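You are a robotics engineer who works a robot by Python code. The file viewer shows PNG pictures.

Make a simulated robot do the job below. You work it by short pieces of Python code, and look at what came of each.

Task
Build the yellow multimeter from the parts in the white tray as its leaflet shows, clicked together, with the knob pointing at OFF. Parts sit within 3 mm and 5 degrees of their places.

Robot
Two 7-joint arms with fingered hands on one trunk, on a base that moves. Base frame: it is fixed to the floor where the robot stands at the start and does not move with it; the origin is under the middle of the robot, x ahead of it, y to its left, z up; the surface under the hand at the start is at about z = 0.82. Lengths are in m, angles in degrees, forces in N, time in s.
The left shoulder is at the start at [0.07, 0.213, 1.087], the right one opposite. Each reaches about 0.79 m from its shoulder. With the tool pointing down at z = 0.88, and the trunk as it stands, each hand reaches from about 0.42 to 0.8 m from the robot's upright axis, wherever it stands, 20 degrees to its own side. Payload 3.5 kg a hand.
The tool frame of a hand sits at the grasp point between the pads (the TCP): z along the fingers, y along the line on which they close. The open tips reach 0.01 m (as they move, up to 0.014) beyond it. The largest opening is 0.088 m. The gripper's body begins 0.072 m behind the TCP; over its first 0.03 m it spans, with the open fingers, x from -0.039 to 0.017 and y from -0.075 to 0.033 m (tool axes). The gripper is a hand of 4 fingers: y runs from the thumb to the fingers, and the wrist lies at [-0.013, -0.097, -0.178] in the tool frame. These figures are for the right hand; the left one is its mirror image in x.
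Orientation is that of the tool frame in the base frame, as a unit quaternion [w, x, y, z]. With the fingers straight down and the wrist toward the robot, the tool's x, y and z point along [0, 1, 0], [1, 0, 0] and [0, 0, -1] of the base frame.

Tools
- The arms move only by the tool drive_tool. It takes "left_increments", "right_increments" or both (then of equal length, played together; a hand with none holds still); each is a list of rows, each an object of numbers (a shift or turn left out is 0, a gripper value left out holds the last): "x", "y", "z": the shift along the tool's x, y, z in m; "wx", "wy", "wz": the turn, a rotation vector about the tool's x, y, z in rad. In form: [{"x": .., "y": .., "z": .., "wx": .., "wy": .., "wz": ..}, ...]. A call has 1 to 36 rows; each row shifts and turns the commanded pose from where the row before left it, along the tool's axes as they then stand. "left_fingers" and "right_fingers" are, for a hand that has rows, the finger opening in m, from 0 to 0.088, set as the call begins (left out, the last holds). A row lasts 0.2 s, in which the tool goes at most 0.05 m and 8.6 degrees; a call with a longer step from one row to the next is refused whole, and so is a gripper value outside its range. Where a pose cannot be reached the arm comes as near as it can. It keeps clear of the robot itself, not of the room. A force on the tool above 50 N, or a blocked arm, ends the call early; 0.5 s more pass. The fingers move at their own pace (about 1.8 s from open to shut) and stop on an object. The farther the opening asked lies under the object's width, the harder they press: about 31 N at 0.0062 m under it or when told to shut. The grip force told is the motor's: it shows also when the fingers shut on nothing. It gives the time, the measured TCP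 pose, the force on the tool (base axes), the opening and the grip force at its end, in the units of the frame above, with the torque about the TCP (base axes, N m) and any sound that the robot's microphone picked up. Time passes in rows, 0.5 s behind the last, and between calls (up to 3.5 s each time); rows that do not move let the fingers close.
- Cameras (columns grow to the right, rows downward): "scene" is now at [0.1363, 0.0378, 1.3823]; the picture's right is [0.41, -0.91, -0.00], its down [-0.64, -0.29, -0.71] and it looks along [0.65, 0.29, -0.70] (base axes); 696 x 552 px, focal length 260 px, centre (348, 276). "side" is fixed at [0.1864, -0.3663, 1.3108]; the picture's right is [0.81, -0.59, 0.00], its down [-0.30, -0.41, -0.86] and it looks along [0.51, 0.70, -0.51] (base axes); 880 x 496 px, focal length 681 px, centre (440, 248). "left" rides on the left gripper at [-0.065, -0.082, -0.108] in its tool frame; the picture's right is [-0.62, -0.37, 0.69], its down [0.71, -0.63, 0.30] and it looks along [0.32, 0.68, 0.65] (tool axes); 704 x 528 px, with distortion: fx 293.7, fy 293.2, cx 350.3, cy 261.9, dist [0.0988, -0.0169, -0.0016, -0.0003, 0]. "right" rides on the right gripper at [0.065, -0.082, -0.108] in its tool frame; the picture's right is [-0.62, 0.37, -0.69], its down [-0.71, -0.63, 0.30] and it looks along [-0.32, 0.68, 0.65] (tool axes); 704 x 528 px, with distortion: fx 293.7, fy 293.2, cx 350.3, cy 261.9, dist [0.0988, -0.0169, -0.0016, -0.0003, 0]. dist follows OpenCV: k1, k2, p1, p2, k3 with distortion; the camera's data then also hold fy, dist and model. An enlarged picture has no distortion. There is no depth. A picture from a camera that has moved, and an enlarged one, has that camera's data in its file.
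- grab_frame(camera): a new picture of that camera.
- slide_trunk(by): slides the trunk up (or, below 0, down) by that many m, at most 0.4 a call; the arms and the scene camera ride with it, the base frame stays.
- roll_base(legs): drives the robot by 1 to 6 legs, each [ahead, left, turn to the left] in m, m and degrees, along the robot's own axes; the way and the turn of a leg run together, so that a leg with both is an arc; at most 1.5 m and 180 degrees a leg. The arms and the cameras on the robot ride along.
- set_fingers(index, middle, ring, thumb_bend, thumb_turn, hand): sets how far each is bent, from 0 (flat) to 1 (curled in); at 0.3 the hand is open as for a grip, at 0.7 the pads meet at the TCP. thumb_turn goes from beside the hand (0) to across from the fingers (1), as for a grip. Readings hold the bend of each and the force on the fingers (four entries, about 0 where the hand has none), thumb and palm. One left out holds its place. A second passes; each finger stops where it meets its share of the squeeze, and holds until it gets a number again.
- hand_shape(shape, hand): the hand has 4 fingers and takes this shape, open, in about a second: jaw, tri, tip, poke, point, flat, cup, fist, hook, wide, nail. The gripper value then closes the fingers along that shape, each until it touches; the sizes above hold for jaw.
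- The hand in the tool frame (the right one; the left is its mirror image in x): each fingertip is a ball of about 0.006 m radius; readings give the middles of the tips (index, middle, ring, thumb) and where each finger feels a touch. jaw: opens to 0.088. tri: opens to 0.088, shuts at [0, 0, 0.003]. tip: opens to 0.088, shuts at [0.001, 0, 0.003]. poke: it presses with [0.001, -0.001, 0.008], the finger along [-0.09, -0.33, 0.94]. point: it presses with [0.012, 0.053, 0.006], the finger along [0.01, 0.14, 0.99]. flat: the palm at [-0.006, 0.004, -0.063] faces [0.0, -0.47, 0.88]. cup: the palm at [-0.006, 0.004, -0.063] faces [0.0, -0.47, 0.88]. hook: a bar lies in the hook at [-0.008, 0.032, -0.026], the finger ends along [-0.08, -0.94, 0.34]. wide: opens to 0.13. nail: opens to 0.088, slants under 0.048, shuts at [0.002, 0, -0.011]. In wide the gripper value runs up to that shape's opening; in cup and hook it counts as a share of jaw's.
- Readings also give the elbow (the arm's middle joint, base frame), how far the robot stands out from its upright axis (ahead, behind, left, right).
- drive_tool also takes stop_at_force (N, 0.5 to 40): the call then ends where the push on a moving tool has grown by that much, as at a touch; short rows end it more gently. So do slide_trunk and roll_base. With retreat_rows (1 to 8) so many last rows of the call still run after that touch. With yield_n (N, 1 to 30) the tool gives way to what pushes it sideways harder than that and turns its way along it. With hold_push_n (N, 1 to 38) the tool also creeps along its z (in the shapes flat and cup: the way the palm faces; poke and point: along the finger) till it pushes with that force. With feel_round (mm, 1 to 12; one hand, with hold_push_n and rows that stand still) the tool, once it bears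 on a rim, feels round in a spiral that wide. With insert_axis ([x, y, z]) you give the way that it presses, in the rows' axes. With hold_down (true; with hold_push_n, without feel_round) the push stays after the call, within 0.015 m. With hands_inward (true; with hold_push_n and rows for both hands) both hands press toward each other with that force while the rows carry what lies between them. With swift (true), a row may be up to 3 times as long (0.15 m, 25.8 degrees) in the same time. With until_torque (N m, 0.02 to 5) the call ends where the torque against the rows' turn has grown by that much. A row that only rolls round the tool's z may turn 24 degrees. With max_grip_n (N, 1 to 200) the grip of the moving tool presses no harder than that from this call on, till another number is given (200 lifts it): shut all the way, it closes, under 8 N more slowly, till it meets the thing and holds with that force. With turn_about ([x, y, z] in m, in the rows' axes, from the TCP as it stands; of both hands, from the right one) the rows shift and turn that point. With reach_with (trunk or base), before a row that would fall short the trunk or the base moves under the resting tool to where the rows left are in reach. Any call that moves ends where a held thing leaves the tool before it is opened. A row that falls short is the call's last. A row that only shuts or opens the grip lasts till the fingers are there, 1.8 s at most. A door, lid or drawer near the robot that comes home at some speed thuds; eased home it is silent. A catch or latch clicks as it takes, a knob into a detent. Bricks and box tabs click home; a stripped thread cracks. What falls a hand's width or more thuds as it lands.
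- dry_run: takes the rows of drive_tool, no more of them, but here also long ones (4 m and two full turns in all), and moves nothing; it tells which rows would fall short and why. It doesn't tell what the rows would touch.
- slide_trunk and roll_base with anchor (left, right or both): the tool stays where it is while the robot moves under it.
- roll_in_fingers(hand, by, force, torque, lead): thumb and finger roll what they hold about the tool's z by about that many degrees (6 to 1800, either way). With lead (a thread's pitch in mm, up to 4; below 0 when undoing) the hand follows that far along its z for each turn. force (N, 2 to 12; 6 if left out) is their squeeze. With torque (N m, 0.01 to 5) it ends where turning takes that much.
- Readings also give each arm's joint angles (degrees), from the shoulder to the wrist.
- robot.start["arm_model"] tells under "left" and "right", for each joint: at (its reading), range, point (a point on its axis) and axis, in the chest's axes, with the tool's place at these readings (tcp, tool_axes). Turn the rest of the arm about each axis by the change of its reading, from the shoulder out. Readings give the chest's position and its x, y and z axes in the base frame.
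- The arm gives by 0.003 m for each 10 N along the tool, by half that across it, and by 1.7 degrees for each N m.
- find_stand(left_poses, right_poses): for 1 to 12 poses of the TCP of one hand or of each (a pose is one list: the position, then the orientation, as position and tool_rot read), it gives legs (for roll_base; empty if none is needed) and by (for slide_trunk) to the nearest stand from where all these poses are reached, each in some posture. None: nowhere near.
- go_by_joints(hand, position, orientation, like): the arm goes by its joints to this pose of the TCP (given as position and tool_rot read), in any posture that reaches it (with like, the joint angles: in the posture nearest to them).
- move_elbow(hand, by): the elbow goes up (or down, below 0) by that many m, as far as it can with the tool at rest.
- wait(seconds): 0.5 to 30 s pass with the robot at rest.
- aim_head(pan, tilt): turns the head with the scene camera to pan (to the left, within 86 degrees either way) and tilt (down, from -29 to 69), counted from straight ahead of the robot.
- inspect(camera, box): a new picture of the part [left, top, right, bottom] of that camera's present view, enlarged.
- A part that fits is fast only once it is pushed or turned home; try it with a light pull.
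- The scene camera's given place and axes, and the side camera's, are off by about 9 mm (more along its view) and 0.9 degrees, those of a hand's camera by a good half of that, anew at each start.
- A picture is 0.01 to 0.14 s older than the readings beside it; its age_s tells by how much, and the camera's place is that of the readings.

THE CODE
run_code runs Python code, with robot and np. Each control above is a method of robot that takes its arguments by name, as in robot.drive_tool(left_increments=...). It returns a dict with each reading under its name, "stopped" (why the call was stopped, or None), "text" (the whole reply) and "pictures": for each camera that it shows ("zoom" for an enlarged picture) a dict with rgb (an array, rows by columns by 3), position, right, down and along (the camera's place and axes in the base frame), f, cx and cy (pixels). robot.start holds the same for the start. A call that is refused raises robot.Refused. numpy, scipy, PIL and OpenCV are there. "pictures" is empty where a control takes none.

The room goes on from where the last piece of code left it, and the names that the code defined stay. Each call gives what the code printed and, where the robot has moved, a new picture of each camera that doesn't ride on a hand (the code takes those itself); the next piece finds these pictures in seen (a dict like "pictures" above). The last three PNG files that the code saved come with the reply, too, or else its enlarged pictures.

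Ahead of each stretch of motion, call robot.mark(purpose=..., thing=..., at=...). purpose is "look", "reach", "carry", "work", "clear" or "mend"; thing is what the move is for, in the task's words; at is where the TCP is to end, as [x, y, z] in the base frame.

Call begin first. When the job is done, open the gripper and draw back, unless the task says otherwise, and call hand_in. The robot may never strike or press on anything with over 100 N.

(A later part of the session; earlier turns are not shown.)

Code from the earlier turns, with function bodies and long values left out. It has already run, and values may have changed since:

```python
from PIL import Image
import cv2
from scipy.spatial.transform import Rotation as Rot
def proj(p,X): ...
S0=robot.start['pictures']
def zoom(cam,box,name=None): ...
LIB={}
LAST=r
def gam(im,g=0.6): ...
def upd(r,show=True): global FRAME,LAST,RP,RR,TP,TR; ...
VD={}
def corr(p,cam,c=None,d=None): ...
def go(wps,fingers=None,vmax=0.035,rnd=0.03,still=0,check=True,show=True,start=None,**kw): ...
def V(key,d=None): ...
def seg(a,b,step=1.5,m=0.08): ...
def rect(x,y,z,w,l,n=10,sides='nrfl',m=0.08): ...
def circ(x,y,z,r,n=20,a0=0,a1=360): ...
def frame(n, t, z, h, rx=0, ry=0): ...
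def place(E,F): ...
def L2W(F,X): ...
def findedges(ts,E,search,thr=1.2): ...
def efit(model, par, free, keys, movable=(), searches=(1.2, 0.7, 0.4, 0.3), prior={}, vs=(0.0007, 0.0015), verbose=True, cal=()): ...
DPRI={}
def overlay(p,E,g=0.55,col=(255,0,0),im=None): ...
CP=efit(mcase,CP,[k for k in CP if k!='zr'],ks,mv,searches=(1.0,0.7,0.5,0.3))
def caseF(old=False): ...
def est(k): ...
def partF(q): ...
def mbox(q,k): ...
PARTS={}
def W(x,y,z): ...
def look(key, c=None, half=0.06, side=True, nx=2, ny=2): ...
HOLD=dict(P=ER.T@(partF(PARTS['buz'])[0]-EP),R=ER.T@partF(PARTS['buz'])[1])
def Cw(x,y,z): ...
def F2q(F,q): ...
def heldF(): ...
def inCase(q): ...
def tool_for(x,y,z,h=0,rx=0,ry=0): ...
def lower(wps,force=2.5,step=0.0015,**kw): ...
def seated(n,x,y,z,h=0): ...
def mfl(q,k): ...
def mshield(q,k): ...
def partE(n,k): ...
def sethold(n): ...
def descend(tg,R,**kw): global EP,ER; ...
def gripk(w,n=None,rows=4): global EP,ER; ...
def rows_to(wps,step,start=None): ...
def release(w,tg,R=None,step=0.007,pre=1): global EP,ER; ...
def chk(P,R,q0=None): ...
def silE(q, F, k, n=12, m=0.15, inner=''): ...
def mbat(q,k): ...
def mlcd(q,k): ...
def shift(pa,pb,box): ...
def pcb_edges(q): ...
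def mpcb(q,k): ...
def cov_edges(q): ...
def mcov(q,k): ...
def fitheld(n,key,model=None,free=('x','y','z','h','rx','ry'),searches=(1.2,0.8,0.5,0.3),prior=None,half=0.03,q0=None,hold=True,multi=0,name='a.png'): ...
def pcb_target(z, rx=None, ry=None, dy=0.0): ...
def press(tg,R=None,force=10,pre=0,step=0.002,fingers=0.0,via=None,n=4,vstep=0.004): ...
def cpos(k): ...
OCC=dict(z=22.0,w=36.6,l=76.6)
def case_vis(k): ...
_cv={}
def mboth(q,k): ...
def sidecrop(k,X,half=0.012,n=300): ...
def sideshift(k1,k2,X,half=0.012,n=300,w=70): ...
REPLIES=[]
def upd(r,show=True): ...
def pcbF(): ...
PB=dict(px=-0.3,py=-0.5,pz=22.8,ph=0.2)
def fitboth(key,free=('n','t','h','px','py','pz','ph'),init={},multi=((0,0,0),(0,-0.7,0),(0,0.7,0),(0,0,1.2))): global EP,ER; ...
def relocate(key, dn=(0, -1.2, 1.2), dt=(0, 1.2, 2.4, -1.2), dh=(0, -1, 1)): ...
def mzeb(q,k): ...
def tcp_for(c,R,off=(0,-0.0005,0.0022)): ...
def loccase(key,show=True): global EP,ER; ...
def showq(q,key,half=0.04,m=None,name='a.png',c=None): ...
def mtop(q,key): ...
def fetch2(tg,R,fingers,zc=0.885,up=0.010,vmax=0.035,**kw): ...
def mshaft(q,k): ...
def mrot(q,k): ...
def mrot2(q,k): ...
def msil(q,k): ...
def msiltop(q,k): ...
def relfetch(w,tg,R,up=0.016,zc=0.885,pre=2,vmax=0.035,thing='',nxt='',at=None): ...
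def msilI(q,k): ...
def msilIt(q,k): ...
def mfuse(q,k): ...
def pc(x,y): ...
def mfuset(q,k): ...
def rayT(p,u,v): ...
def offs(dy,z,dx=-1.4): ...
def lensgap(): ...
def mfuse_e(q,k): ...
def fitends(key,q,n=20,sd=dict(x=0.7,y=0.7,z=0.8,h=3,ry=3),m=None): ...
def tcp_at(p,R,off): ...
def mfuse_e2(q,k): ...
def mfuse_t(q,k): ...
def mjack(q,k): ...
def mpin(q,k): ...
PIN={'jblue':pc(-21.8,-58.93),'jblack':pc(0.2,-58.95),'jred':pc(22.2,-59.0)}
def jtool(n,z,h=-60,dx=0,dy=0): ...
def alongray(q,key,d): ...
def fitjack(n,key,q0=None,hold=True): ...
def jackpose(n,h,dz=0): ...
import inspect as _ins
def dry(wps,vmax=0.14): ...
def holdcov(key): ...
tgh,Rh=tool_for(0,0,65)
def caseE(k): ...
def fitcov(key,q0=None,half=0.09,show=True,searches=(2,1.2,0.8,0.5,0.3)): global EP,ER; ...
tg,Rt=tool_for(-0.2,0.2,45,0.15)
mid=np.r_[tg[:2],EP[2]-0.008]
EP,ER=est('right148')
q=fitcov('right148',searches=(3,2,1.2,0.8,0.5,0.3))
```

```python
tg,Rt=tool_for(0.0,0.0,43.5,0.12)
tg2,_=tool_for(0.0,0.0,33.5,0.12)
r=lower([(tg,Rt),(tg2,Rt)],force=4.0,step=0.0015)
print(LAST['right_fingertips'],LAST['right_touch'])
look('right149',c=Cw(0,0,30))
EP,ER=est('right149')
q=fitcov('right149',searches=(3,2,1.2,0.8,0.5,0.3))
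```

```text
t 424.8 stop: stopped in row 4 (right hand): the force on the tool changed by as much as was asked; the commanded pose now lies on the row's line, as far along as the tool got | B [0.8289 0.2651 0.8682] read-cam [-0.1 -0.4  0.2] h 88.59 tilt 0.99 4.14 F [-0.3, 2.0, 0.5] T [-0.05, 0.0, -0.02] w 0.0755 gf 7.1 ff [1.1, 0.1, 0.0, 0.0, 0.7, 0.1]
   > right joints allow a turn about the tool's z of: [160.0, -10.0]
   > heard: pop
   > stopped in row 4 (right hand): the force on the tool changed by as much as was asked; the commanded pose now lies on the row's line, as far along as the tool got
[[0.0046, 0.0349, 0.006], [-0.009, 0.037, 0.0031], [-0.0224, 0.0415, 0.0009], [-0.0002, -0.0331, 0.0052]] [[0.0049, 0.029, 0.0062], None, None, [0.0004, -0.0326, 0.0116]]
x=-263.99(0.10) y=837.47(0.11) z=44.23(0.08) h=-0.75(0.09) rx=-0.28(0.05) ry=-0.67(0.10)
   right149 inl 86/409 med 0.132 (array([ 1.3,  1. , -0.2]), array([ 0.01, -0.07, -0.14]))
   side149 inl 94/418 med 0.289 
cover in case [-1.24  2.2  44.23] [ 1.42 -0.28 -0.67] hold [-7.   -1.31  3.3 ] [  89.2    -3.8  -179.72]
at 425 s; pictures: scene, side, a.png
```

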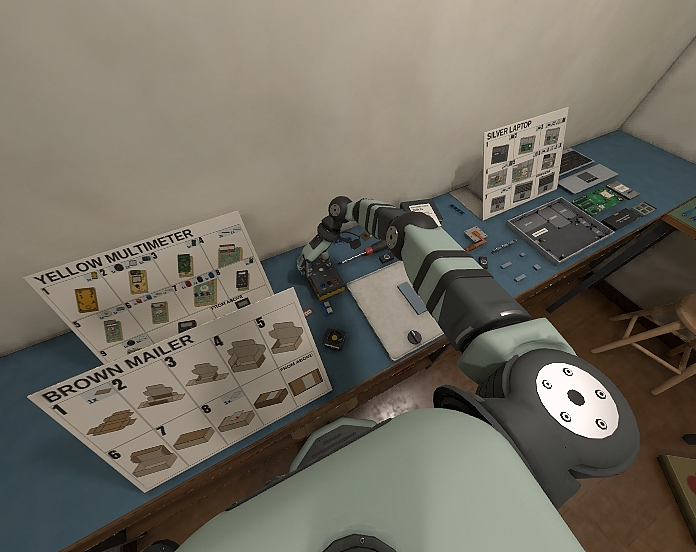

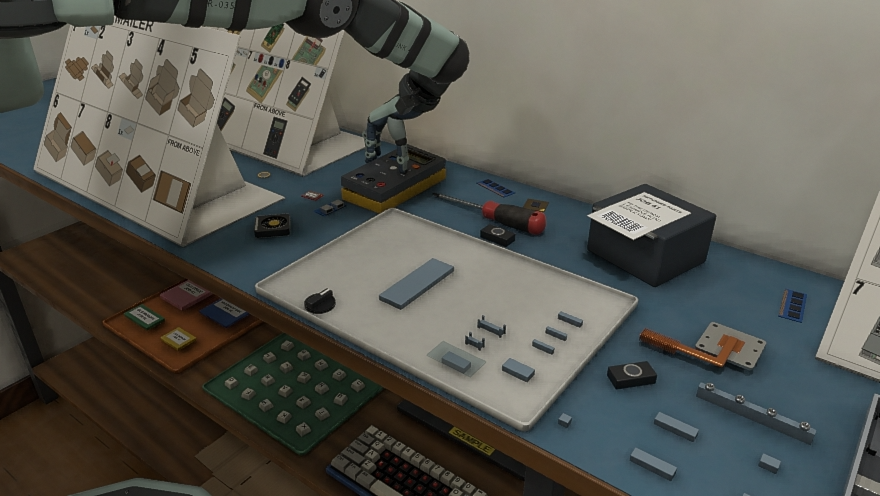

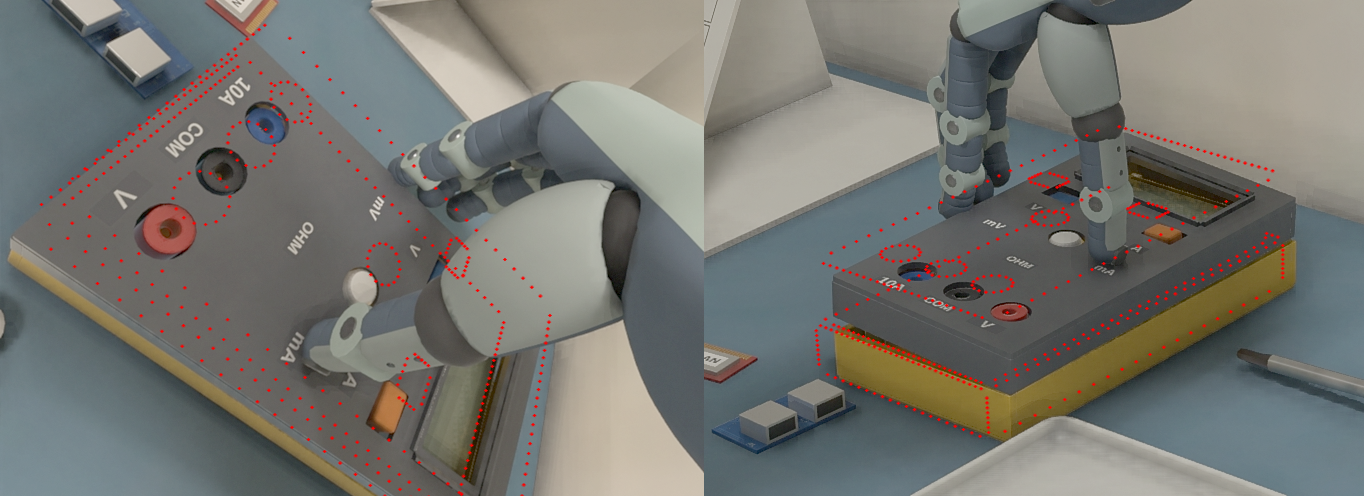

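```python
for i,r in enumerate(REPLIES):
    h=[l for l in r['text'].split('\n') if l.startswith('heard')]
    if h: print(i,r['clock'],h,r['right_grip_width'])
VD['right149']=DPRI['right149'].copy();EP,ER=est('right149')
c=Cw(8,0,25);u,v=proj(corr(S0['side'],'side'),c)[0]
p=zoom('side',[u-73,v-41,u+74,v+42]);Image.fromarray(gam(p['rgb'],0.55)).resize((1320,744),Image.LANCZOS).save('a.png')
p=zoom('right',[60,60,460,360]);Image.fromarray(gam(p['rgb'],0.55)).resize((1056,792),Image.LANCZOS).save('b.png')
u,v=proj(seen['scene'],c)[0]
p=zoom('scene',[u-58,v-46,u+58,v+46]);Image.fromarray(gam(p['rgb'],0.55)).resize((1044,828),Image.LANCZOS).save('c.png')
```

```text
1 150.3 ['heard: snap'] 0.0252
38 237.7 ['heard: snap'] 0.0047
51 274.1 ['heard: snap'] 0.0081
57 289.4 ['heard: snap'] 0.0094
66 312.6 ['heard: snap'] 0.0001
83 348.7 ['heard: snap'] 0.0
91 369.5 ['heard: snap'] 0.0066
97 386.5 ['heard: snap'] 0.0042
103 402.8 ['heard: snap'] 0.0053
113 424.8 ['heard: pop'] 0.0755
at 425 s; pictures: a.png, b.png, c.png
```

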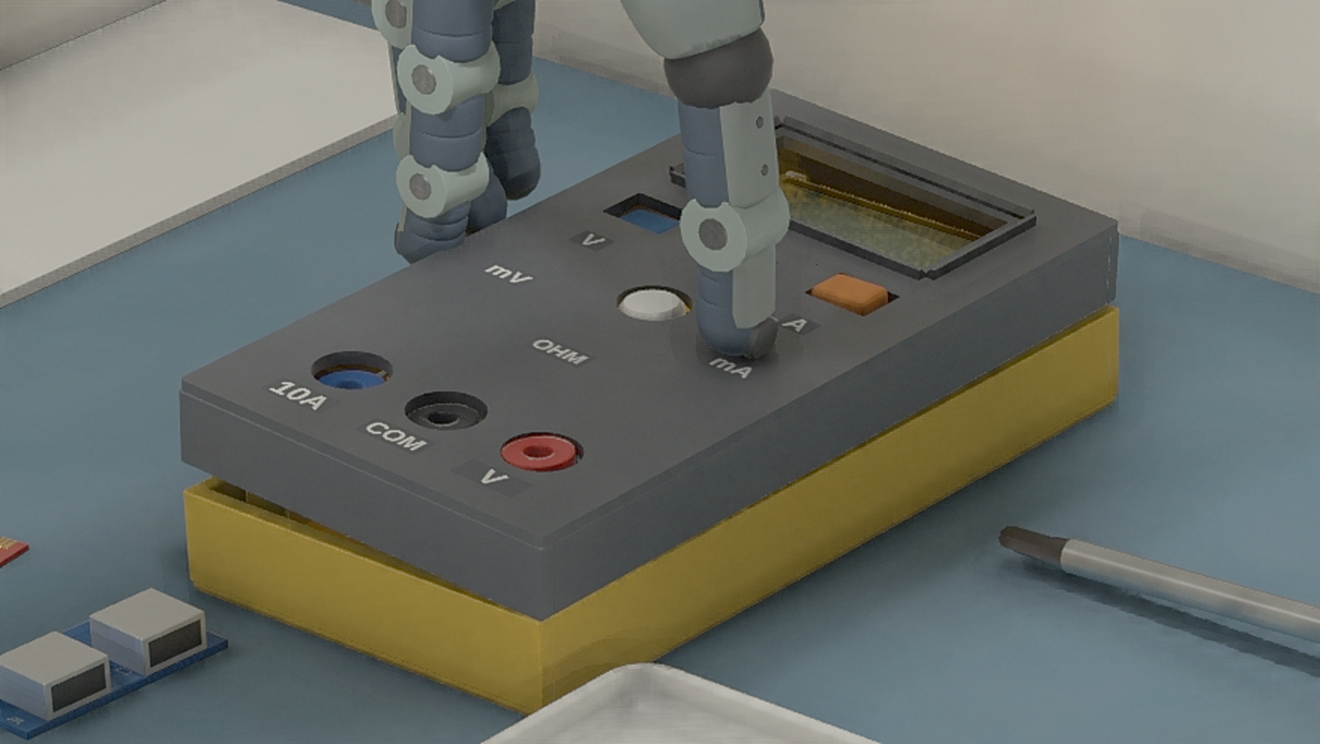

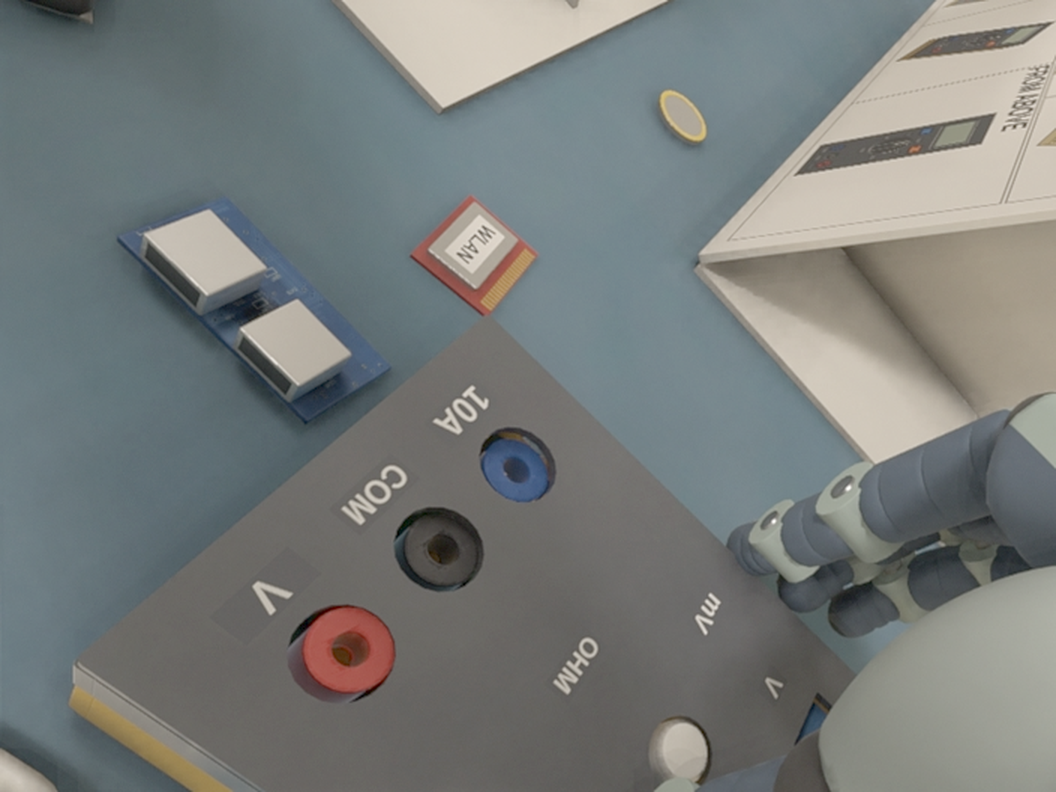

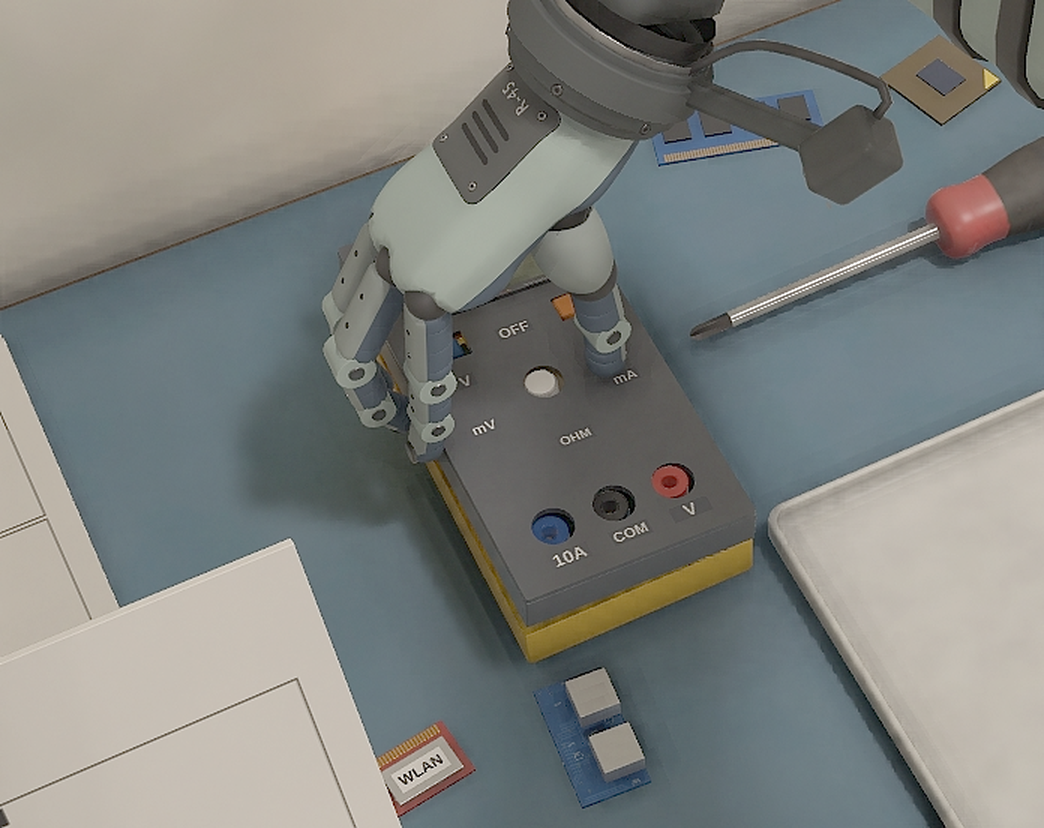

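```python
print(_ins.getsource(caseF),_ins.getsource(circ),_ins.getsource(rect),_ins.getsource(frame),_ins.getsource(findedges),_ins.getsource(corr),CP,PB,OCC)
def case_outer():
    E=[rect(0,0,19.5,CP['W'],CP['L'],30,'nr',m=0.03),rect(0,0,0.45,CP['W'],CP['L'],30,'nr',m=0.05)]
    E+=[seg((s*42,-82,2),(s*42,-82,18),8) for s in (-1,1)]+[seg((42,82,2),(42,82,18),8)]
    return np.vstack(E)
def mcc(q,k):
    return np.vstack([mcov(q,k),place(case_outer(),frame(q['cn'],q['ct'],820,q['ch']))])
q0=F2q((Cw(8.5,0,38),caseF()[1]@Rot.from_euler('y',2.5,degrees=True).as_matrix()),PARTS['cov'])
q0.update(cn=CP['n'],ct=CP['t']-8.5,ch=CP['h'])
showq(q0,'right149',0.09,m=mcc,c=Cw(8,-10,30))
```

```text
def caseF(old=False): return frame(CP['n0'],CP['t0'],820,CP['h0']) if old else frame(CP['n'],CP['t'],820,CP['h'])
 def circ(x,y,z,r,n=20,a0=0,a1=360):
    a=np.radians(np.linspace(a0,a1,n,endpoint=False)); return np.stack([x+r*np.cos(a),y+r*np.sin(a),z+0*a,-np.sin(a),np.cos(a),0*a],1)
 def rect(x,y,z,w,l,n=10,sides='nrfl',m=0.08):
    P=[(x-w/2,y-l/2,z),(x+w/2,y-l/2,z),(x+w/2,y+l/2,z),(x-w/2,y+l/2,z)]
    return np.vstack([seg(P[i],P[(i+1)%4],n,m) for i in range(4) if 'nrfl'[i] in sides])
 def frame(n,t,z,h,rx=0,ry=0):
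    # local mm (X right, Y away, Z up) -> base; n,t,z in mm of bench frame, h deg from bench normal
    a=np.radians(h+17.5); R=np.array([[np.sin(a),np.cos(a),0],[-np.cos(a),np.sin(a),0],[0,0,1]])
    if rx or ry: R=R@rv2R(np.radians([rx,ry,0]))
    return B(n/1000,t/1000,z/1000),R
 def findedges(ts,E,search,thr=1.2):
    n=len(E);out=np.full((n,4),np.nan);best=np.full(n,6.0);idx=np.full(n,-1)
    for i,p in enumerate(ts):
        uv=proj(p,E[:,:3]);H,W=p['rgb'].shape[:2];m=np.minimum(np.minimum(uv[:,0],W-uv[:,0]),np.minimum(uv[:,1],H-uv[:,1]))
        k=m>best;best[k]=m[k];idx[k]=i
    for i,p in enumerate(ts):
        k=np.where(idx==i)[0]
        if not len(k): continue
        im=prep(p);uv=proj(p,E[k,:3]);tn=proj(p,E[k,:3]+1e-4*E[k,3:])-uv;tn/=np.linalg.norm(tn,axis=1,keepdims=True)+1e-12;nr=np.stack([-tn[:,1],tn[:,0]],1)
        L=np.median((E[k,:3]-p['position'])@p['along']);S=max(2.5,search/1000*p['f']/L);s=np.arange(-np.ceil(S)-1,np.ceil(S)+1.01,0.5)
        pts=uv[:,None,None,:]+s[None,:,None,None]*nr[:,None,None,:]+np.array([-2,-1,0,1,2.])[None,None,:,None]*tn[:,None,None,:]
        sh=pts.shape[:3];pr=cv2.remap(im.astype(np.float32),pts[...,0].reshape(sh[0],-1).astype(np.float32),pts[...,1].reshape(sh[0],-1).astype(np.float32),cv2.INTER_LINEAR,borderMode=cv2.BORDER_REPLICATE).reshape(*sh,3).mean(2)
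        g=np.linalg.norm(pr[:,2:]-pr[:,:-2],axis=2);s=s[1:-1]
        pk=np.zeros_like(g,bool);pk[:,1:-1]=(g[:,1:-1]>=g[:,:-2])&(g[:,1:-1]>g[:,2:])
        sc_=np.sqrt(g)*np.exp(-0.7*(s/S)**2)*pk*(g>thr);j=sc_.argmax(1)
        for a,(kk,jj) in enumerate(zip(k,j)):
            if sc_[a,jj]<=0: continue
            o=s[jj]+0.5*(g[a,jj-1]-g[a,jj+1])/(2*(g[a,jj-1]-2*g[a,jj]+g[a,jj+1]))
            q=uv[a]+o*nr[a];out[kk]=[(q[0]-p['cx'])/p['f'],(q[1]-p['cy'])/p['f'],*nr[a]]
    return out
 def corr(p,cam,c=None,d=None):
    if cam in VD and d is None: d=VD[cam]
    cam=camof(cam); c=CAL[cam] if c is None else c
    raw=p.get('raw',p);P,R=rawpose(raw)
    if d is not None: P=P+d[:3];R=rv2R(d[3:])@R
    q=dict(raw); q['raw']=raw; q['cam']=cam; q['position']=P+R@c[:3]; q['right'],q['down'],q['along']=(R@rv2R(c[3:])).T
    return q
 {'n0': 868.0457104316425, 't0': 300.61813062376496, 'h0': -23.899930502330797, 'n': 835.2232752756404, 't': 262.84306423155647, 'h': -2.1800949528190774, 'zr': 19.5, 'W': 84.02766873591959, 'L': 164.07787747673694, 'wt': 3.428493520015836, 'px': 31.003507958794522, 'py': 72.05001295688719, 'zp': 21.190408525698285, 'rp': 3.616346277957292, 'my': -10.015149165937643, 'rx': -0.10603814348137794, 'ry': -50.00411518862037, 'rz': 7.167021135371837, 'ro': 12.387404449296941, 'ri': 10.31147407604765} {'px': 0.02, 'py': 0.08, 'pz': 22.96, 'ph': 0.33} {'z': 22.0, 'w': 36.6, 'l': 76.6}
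at 425 s; pictures: a.png
```

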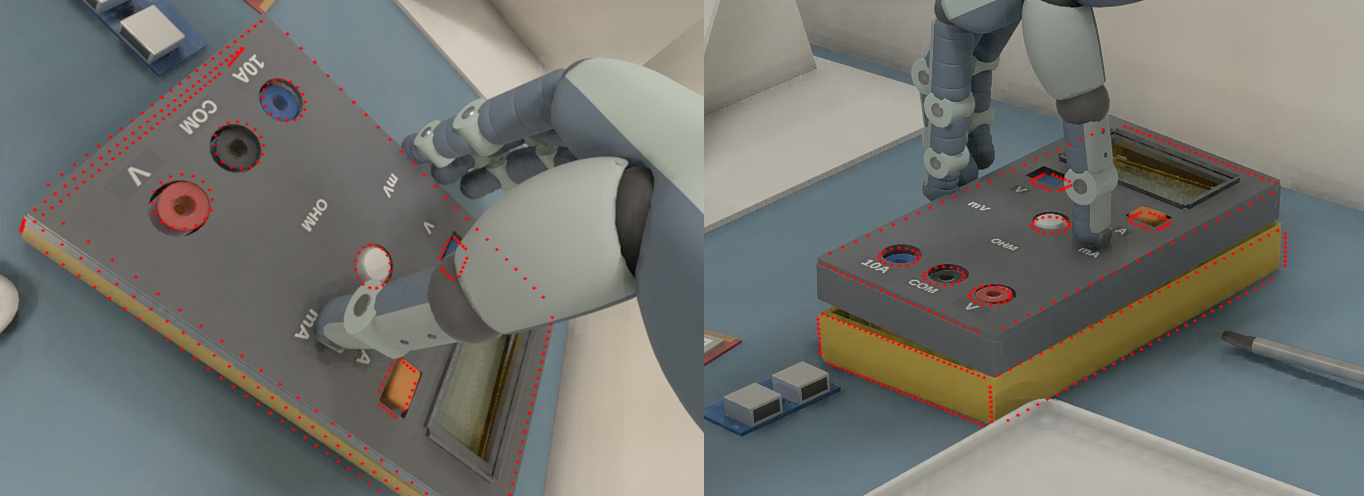

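```python
def score(m,q,keys):
    s=0
    for k in keys:
        E=m(q,k);o=findedges(V(k),E,0.3);p=V(k)[0];ok=~np.isnan(o[:,0]);Xc=(E[ok,:3]-p['position'])@np.stack([p['right'],p['down'],p['along']],1)
        e=((Xc[:,:2]-o[ok,:2]*Xc[:,2:])*o[ok,2:]).sum(1)*1000;s+=np.exp(-(e/0.15)**2).sum()
    return s
rng=np.random.default_rng(1);C=[]
key='right149';sk='side149'
for i in range(10):
    qq=dict(q0);VD[key]=DPRI[key].copy()
    qq['h']+=1.5;qq['ch']+=1.5;qq['x']-=0.5;qq['ct']+=1;qq['z']+=0.5;qq['ry']+=0.7
    if i:
        for f,s in dict(x=1,y=1,z=0.7,h=0.5,ry=0.5,rx=0.3,cn=1,ct=1,ch=0.5).items(): qq[f]+=rng.normal()*s
    qq=efit(mcc,qq,['x','y','z','h','rx','ry','cn','ct','ch'],[key,sk],[key],searches=(3,2,1.2,0.8,0.5,0.3),vs=(0.001,0.002),verbose=False)
    C.append((score(mcc,qq,[key,sk]),qq,VD[key].copy()))
C.sort(key=lambda a:-a[0])
for s,qq,vd in C[:5]: print(round(s),{k:round(qq[k],2) for k in ['x','y','z','h','rx','ry','cn','ct','ch']},(vd[:3]*1000).round(1))
q=C[0][1];VD[key]=C[0][2];EP,ER=est(key)
CP_old=dict(CP);CP.update(n=q['cn'],t=q['ct'],h=q['ch']);print(inCase(q))
showq(q,'right149',0.09,m=mcc,c=Cw(0,-10,30))
```

```text
453 {'x': -254.52, 'y': 835.39, 'z': 39.57, 'h': -0.3, 'rx': 0.4, 'ry': 4.06, 'cn': 836.08, 'ct': 255.8, 'ch': -0.81} [0.  0.4 0.3]
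453 {'x': -254.52, 'y': 835.39, 'z': 39.57, 'h': -0.3, 'rx': 0.4, 'ry': 4.06, 'cn': 836.08, 'ct': 255.8, 'ch': -0.8} [0.  0.4 0.3]
453 {'x': -254.52, 'y': 835.39, 'z': 39.57, 'h': -0.3, 'rx': 0.4, 'ry': 4.06, 'cn': 836.08, 'ct': 255.8, 'ch': -0.81} [0.  0.4 0.3]
453 {'x': -254.52, 'y': 835.39, 'z': 39.57, 'h': -0.3, 'rx': 0.4, 'ry': 4.05, 'cn': 836.08, 'ct': 255.8, 'ch': -0.8} [0.  0.4 0.3]
453 {'x': -254.52, 'y': 835.39, 'z': 39.57, 'h': -0.3, 'rx': 0.4, 'ry': 4.06, 'cn': 836.08, 'ct': 255.8, 'ch': -0.81} [0.  0.4 0.3]
(array([ 1.29, -0.67, 39.57]), array([0.5 , 0.4 , 4.06]))
at 425 s; pictures: a.png
```

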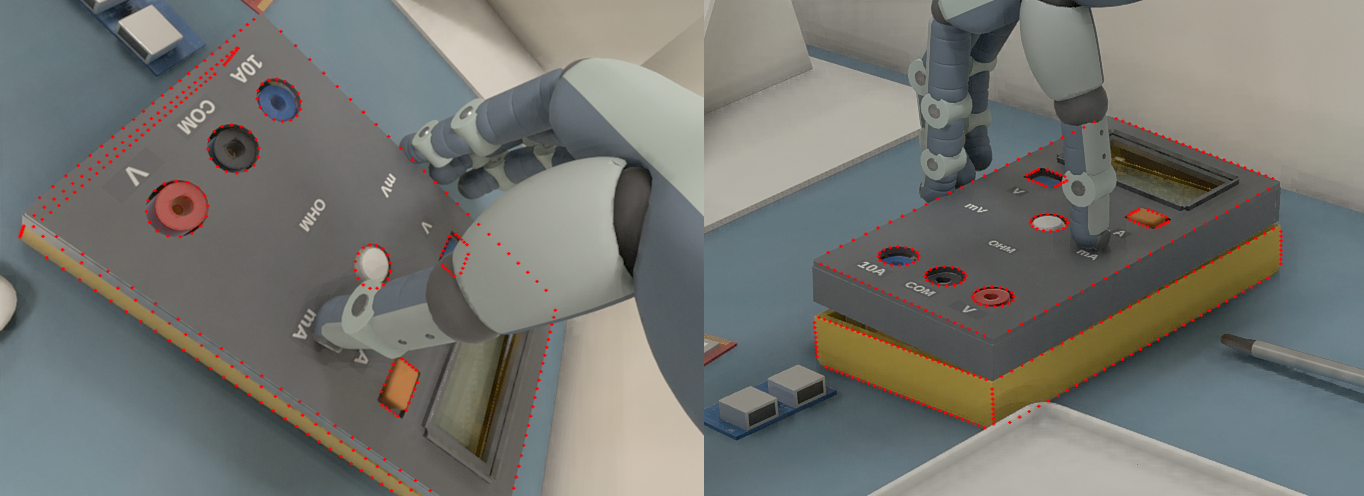

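```python
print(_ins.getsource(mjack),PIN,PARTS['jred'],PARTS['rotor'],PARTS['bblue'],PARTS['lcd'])
def zz(cam,key,c,half):
    p0=corr(FRAME if cam=='right' else seen['side'],key);u,v=proj(p0,c)[0];L=(c-p0['position'])@p0['along'];s=half*p0['f']/L
    asp=704/528 if cam=='right' else 880/496
    return corr(zoom(cam,[max(0,u-s*asp),max(0,v-s),u+s*asp,v+s]),key)
def crop(p,c,half,E=None,size=330,g=0.55):
    u,v=proj(p,c)[0];L=(c-p['position'])@p['along'];s=half*p['f']/L;k=size/(2*s)
    M=np.array([[k,0,size/2-k*u],[0,k,size/2-k*v]]);im=cv2.warpAffine(gam(p['rgb'],g),M,(size,size),flags=cv2.INTER_CUBIC)
    if E is not None:
        for a,b in proj(p,E[:,:3]): cv2.circle(im,(int((k*a+M[0,2])*16),int((k*b+M[1,2])*16)),16,(0,255,0),-1,cv2.LINE_AA,4)
    return im
def partsview(key,name='a.png',marks=True):
    sk=key.replace('right','side');rows=[[],[]]
    for n in ('jblue','jblack','jred'):
        x,y=PIN[n];c=Cw(x,y,37);E=place(np.vstack([circ(x,y,37.0,6.3,24),circ(x,y,37.0,2.3,12)]),caseF())
        for j,(cam,k) in enumerate((('right',key),('side',sk))): rows[j].append(crop(zz(cam,k,c,0.02),c,0.011,E if marks else None))
    c=Cw(0,-3,39.4);E=place(circ(0,-3,39.4,5.2,24),caseF())
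    for j,(cam,k) in enumerate((('right',key),('side',sk))): rows[j].append(crop(zz(cam,k,c,0.02),c,0.011,E if marks else None))
    Image.fromarray(np.vstack([np.hstack(r) for r in rows])).save(name)
partsview('right149')
rows=[[],[]]
for x in (-24,24):
    c=Cw(x,24,39.5);E=place(rect(x,24,39.5,12,9,6),caseF())
    for j,(cam,k) in enumerate((('right','right149'),('side','side149'))): rows[j].append(crop(zz(cam,k,c,0.02),c,0.012,E))
c=Cw(0,54,31.75);ql=seated('lcd',-0.4,54.1,31.75);E=mbox(ql,'side149')
for j,(cam,k) in enumerate((('right','right149'),('side','side149'))): rows[j].append(cv2.resize(crop(zz(cam,k,c,0.04),c,0.035,E,size=660)[165:495],(660,330)))
Image.fromarray(np.vstack([np.hstack(r) for r in rows])).save('b.png')
```

```text
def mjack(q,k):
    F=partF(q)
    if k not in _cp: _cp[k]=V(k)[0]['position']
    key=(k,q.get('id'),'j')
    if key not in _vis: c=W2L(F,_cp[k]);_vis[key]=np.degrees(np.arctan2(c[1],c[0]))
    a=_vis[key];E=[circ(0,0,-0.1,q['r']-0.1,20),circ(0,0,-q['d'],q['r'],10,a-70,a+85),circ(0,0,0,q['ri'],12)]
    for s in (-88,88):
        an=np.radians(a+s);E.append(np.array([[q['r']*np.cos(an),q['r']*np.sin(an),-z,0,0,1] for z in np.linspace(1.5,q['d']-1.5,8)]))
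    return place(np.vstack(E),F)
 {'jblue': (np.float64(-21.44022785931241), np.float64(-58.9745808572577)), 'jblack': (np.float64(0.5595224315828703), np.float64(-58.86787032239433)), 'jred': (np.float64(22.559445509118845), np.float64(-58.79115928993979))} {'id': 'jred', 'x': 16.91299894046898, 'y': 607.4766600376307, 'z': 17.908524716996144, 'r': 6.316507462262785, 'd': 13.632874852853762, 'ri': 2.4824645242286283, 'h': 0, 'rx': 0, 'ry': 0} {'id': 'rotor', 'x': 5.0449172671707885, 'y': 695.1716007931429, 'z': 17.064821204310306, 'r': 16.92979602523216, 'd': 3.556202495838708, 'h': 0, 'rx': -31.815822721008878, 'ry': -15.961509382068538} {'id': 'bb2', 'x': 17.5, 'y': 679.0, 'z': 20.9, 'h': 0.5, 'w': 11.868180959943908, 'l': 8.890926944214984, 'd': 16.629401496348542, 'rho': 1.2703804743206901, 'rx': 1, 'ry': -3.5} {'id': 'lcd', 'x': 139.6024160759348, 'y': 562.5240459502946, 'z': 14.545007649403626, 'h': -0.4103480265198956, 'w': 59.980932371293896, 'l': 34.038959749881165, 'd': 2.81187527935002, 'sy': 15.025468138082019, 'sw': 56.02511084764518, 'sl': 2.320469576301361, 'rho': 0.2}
at 425 s; pictures: a.png, b.png
```

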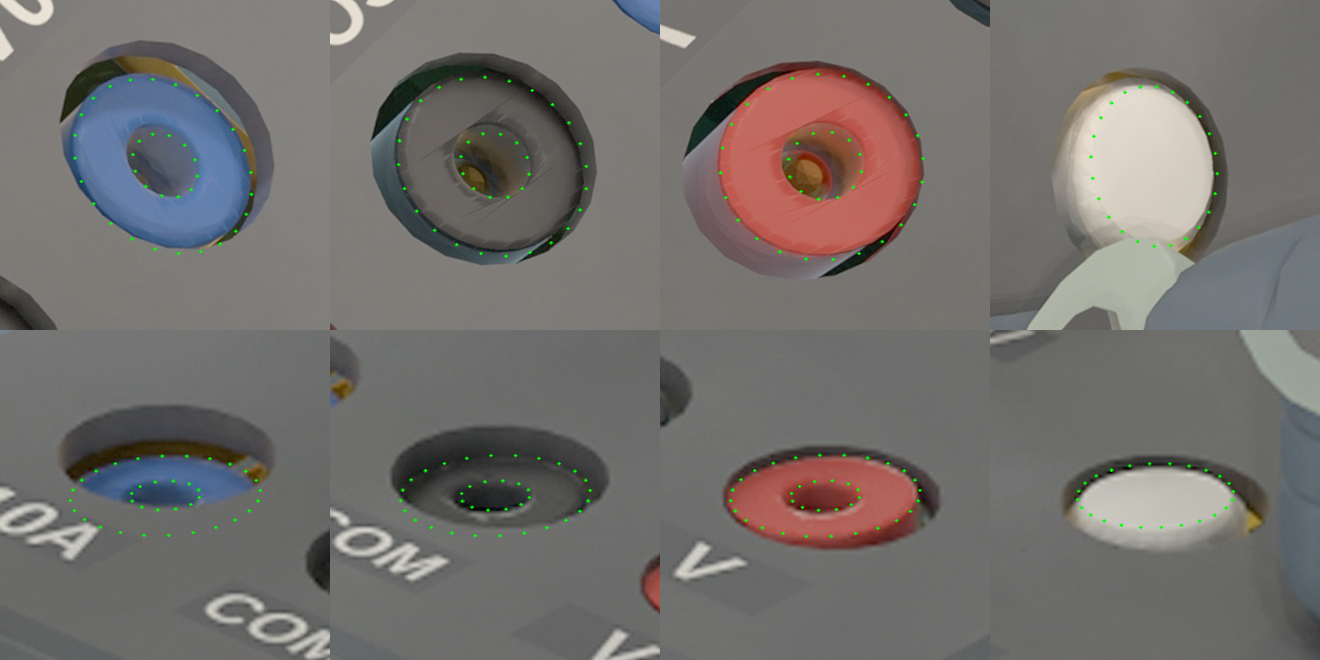

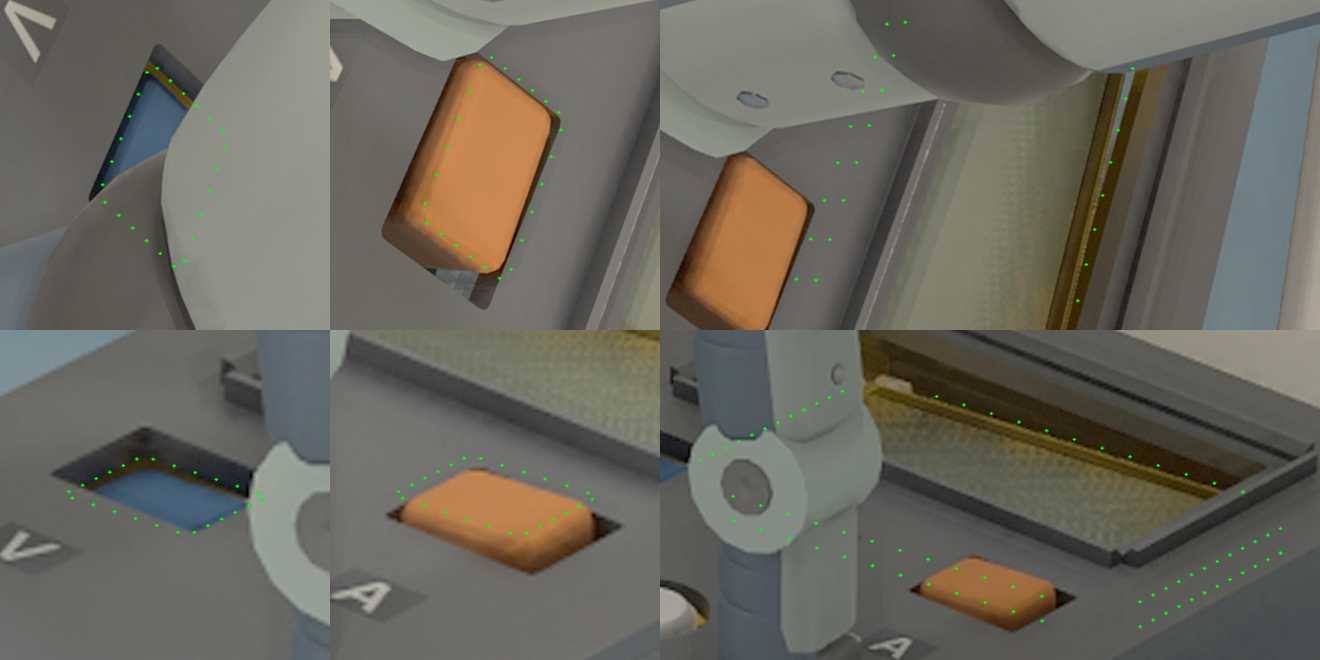

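```python
Fo=frame(CP_old['n'],CP_old['t'],820,CP_old['h']);Fn=caseF()
def best(k,c):
    b=None
    for p in V(k):
        u,v=proj(p,c)[0];H,W_=p['rgb'].shape[:2];m=min(u,W_-u,v,H-v)
        if b is None or m>b[0]: b=(m,p)
    return b[1]
LIB['side149b']=[zz('side','side149',Cw(0,40,35),0.04)['raw']]
rows=[]
for k,F in (('side146',Fo),('side149b',Fn)):
    row=[]
    for x,y,z,E in ((-24,24,39.5,rect(-24,24,39.5,12,9,6)),(24,24,39.5,rect(24,24,39.5,12,9,6)),(0,-3,39.4,circ(0,-3,39.4,5.2,24)),(-20,68,31.75,rect(-0.4,54.1,31.75,60,34,24))):
        c=L2W(F,[x,y,z]);row.append(crop(best(k,c),c,0.012,place(E,F)))
    rows.append(np.hstack(row))
Image.fromarray(np.vstack(rows)).save('a.png')
print(REPLIES[-1]['text'])
```

```text
Traceback (most recent call last):
  File "code228", line 13, in <module>
    c=L2W(F,[x,y,z]);row.append(crop(best(k,c),c,0.012,place(E,F)))
                                     ~~~~^^^^^
  File "code228", line 4, in best
    for p in V(k):
             ~^^^
  File "code29", line 1, in V
    def V(key,d=None): return [corr(p,key,d=d) for p in LIB[key]]
                               ~~~~^^^^^^^^^^^
  File "code24", line 55, in corr
    cam=camof(cam); c=CAL[cam] if c is None else c
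                      ~~~^^^^^
KeyError: 'sideb'
at 425 s; pictures: 2438_zoom.png
```

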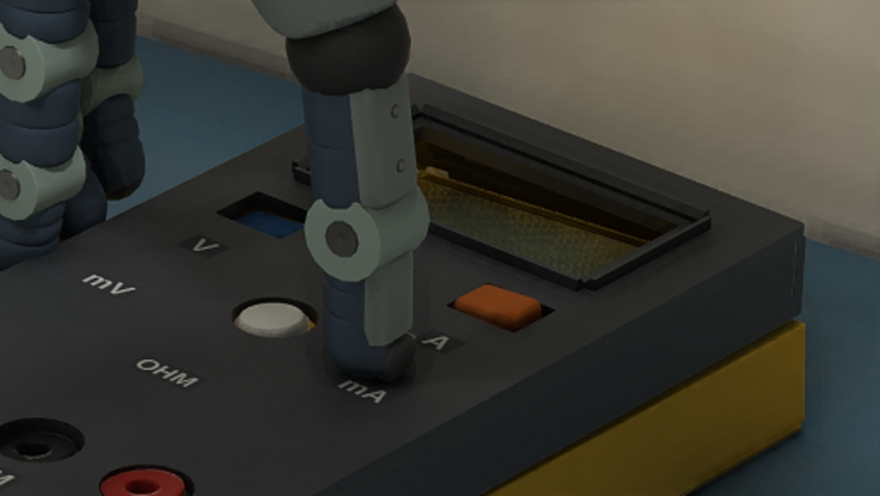

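```python
LIB['side150']=LIB.pop('side149b')
rows=[]
for k,F in (('side140',Fo),('side146',Fo),('side150',Fn)):
    row=[]
    for x,y,z,E in ((-24,24,39.5,rect(-24,24,39.5,12,9,6)),(24,24,39.5,rect(24,24,39.5,12,9,6)),(0,-3,39.4,circ(0,-3,39.4,5.2,24)),(-20,68,31.75,rect(-0.4,54.1,31.75,60,34,24))):
        c=L2W(F,[x,y,z]);row.append(crop(best(k,c),c,0.012,place(E,F)))
    rows.append(np.hstack(row))
Image.fromarray(np.vstack(rows)).save('a.png')
print(REPLIES[-1]['text'])
```

```text
clock: 424.8
left_position: [0.3531, 0.9392, 1.1917]
left_tool_rot: [0.001, 0.613, 0.79, -0.002]
left_contact_force: [-0.2, 0.4, 0.8]
left_wrist_torque: [0.0, -0.02, 0.03]
left_grip_width: 0.0876
left_gripper_force: 0.1
left_shape: jaw
left_bend: [0.3, 0.3, 0.3, 0.3, 0.97]
left_finger forces: [0.0, 0.1, 0.0, 0.1, 0.0, 0.0]
left_fingertips: [[-0.0052, 0.0493, 0.0024], [0.0097, 0.0504, 0.003], [0.0223, 0.0497, -0.0003], [-0.0002, -0.05, 0.0013]]
left_joint angles: [169.1, -12.5, -68.5, 133.7, -53.6, -22.3, -30.5]
left_elbow: [0.2016, 0.6992, 1.5137]
right_position: [0.7107, 0.5017, 0.8684]
right_tool_rot: [-0.035, -0.141, 0.989, -0.013]
right_contact_force: [-0.3, 2.0, 0.5]
right_wrist_torque: [-0.05, 0.0, -0.02]
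right_grip_width: 0.0755
right_gripper_force: 7.1
right_shape: wide
right_bend: [0.39, 0.41, 0.38, 0.36, 0.99]
right_finger forces: [1.1, 0.1, 0.0, 0.0, 0.7, 0.1]
right_fingertips: [[0.0046, 0.0349, 0.006], [-0.009, 0.037, 0.0031], [-0.0224, 0.0415, 0.0009], [-0.0002, -0.0331, 0.0052]]
right_touch: [[0.0049, 0.029, 0.0062], -, -, [0.0004, -0.0326, 0.0116]]
right_joint angles: [84.9, 11.3, 15.0, 31.3, -42.1, -58.9, -66.1]
right_elbow: [0.5213, 0.3303, 1.1683]
right joints allow a turn about the tool's z of: [160.0, -10.0]
trunk travel left (down, up): [-0.789, 0.051]
robot x, y, heading: [0.1147, 0.4959, 14.1]
stands out: [0.66, 0.265, 0.431, 0.339]
chest position: [0.113, 0.4986, 1.2263]
chest axes: [[0.969, 0.2472, -0.0028], [-0.2472, 0.969, -0.0004], [0.0026, 0.0011, 1.0]]
head pan, tilt: [-25.1, 54.9]
heard: pop
stopped in row 4 (right hand): the force on the tool changed by as much as was asked; the commanded pose now lies on the row's line, as far along as the tool got
at 425 s; pictures: a.png
```

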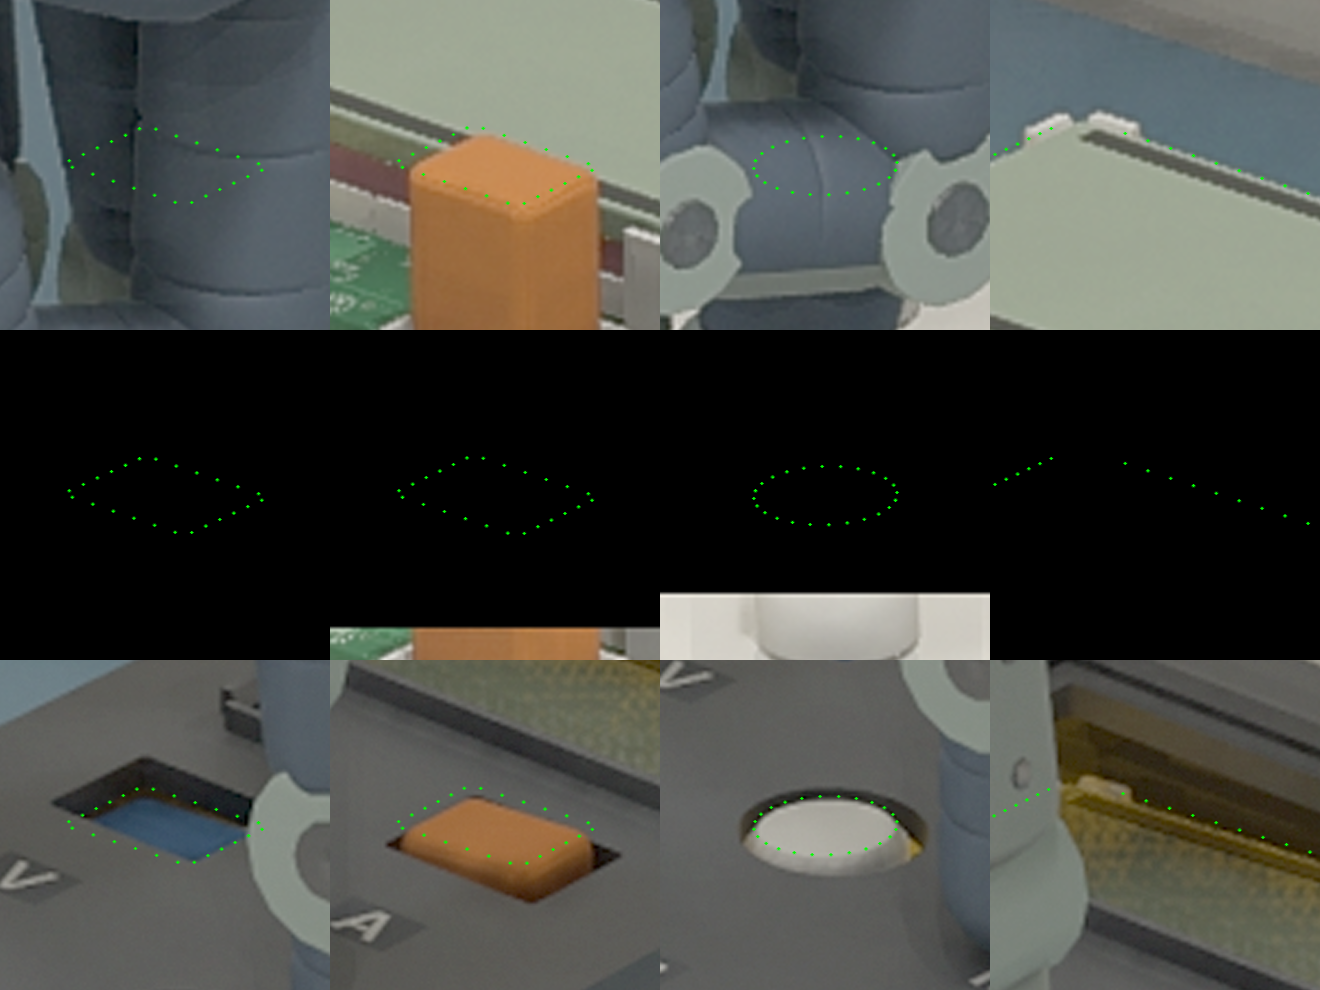

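```python
def case_low():
    E=[rect(0,0,0.45,CP['W'],CP['L'],60,'n',m=0.03),seg((42,-55,0.45),(42,80,0.45),60)]
    E+=[seg((s*42,-82,2),(s*42,-82,17),14) for s in (-1,1)]+[seg((42,82,2),(42,82,17),14),seg((-41,-82,19.5),(-10,-82,19.5),20)]
    return np.vstack(E)
mlow=lambda q,k: place(case_low(),frame(q['n'],q['t'],820,q['h']))
for k,cp in (('side140',CP_old),('side147',CP_old),('side148',CP_old),('side149',CP)):
    qq=efit(mlow,dict(n=cp['n'],t=cp['t'],h=cp['h']),['n','t','h'],[k],searches=(1.0,0.6,0.4,0.3))
qa=qq
p=V('side149')[0];im=overlay(p,mlow(qa,'side149'));Image.fromarray(im).resize((1408,794),Image.LANCZOS).save('a.png')
p=V('side147')[0];im=overlay(p,mlow(CP_old,'side147'));Image.fromarray(im).resize((1408,794),Image.LANCZOS).save('b.png')
```

```text
n=836.13(0.06) t=263.01(0.05) h=-2.09(0.04)
   side140 inl 166/182 med 0.081 
n=835.71(0.07) t=262.46(0.06) h=-2.12(0.07)
   side147 inl 139/182 med 0.082 
n=835.77(0.06) t=262.44(0.06) h=-2.13(0.05)
   side148 inl 164/182 med 0.076 
n=836.12(0.06) t=255.76(0.05) h=-0.74(0.05)
   side149 inl 157/182 med 0.079
at 425 s; pictures: a.png, b.png
```

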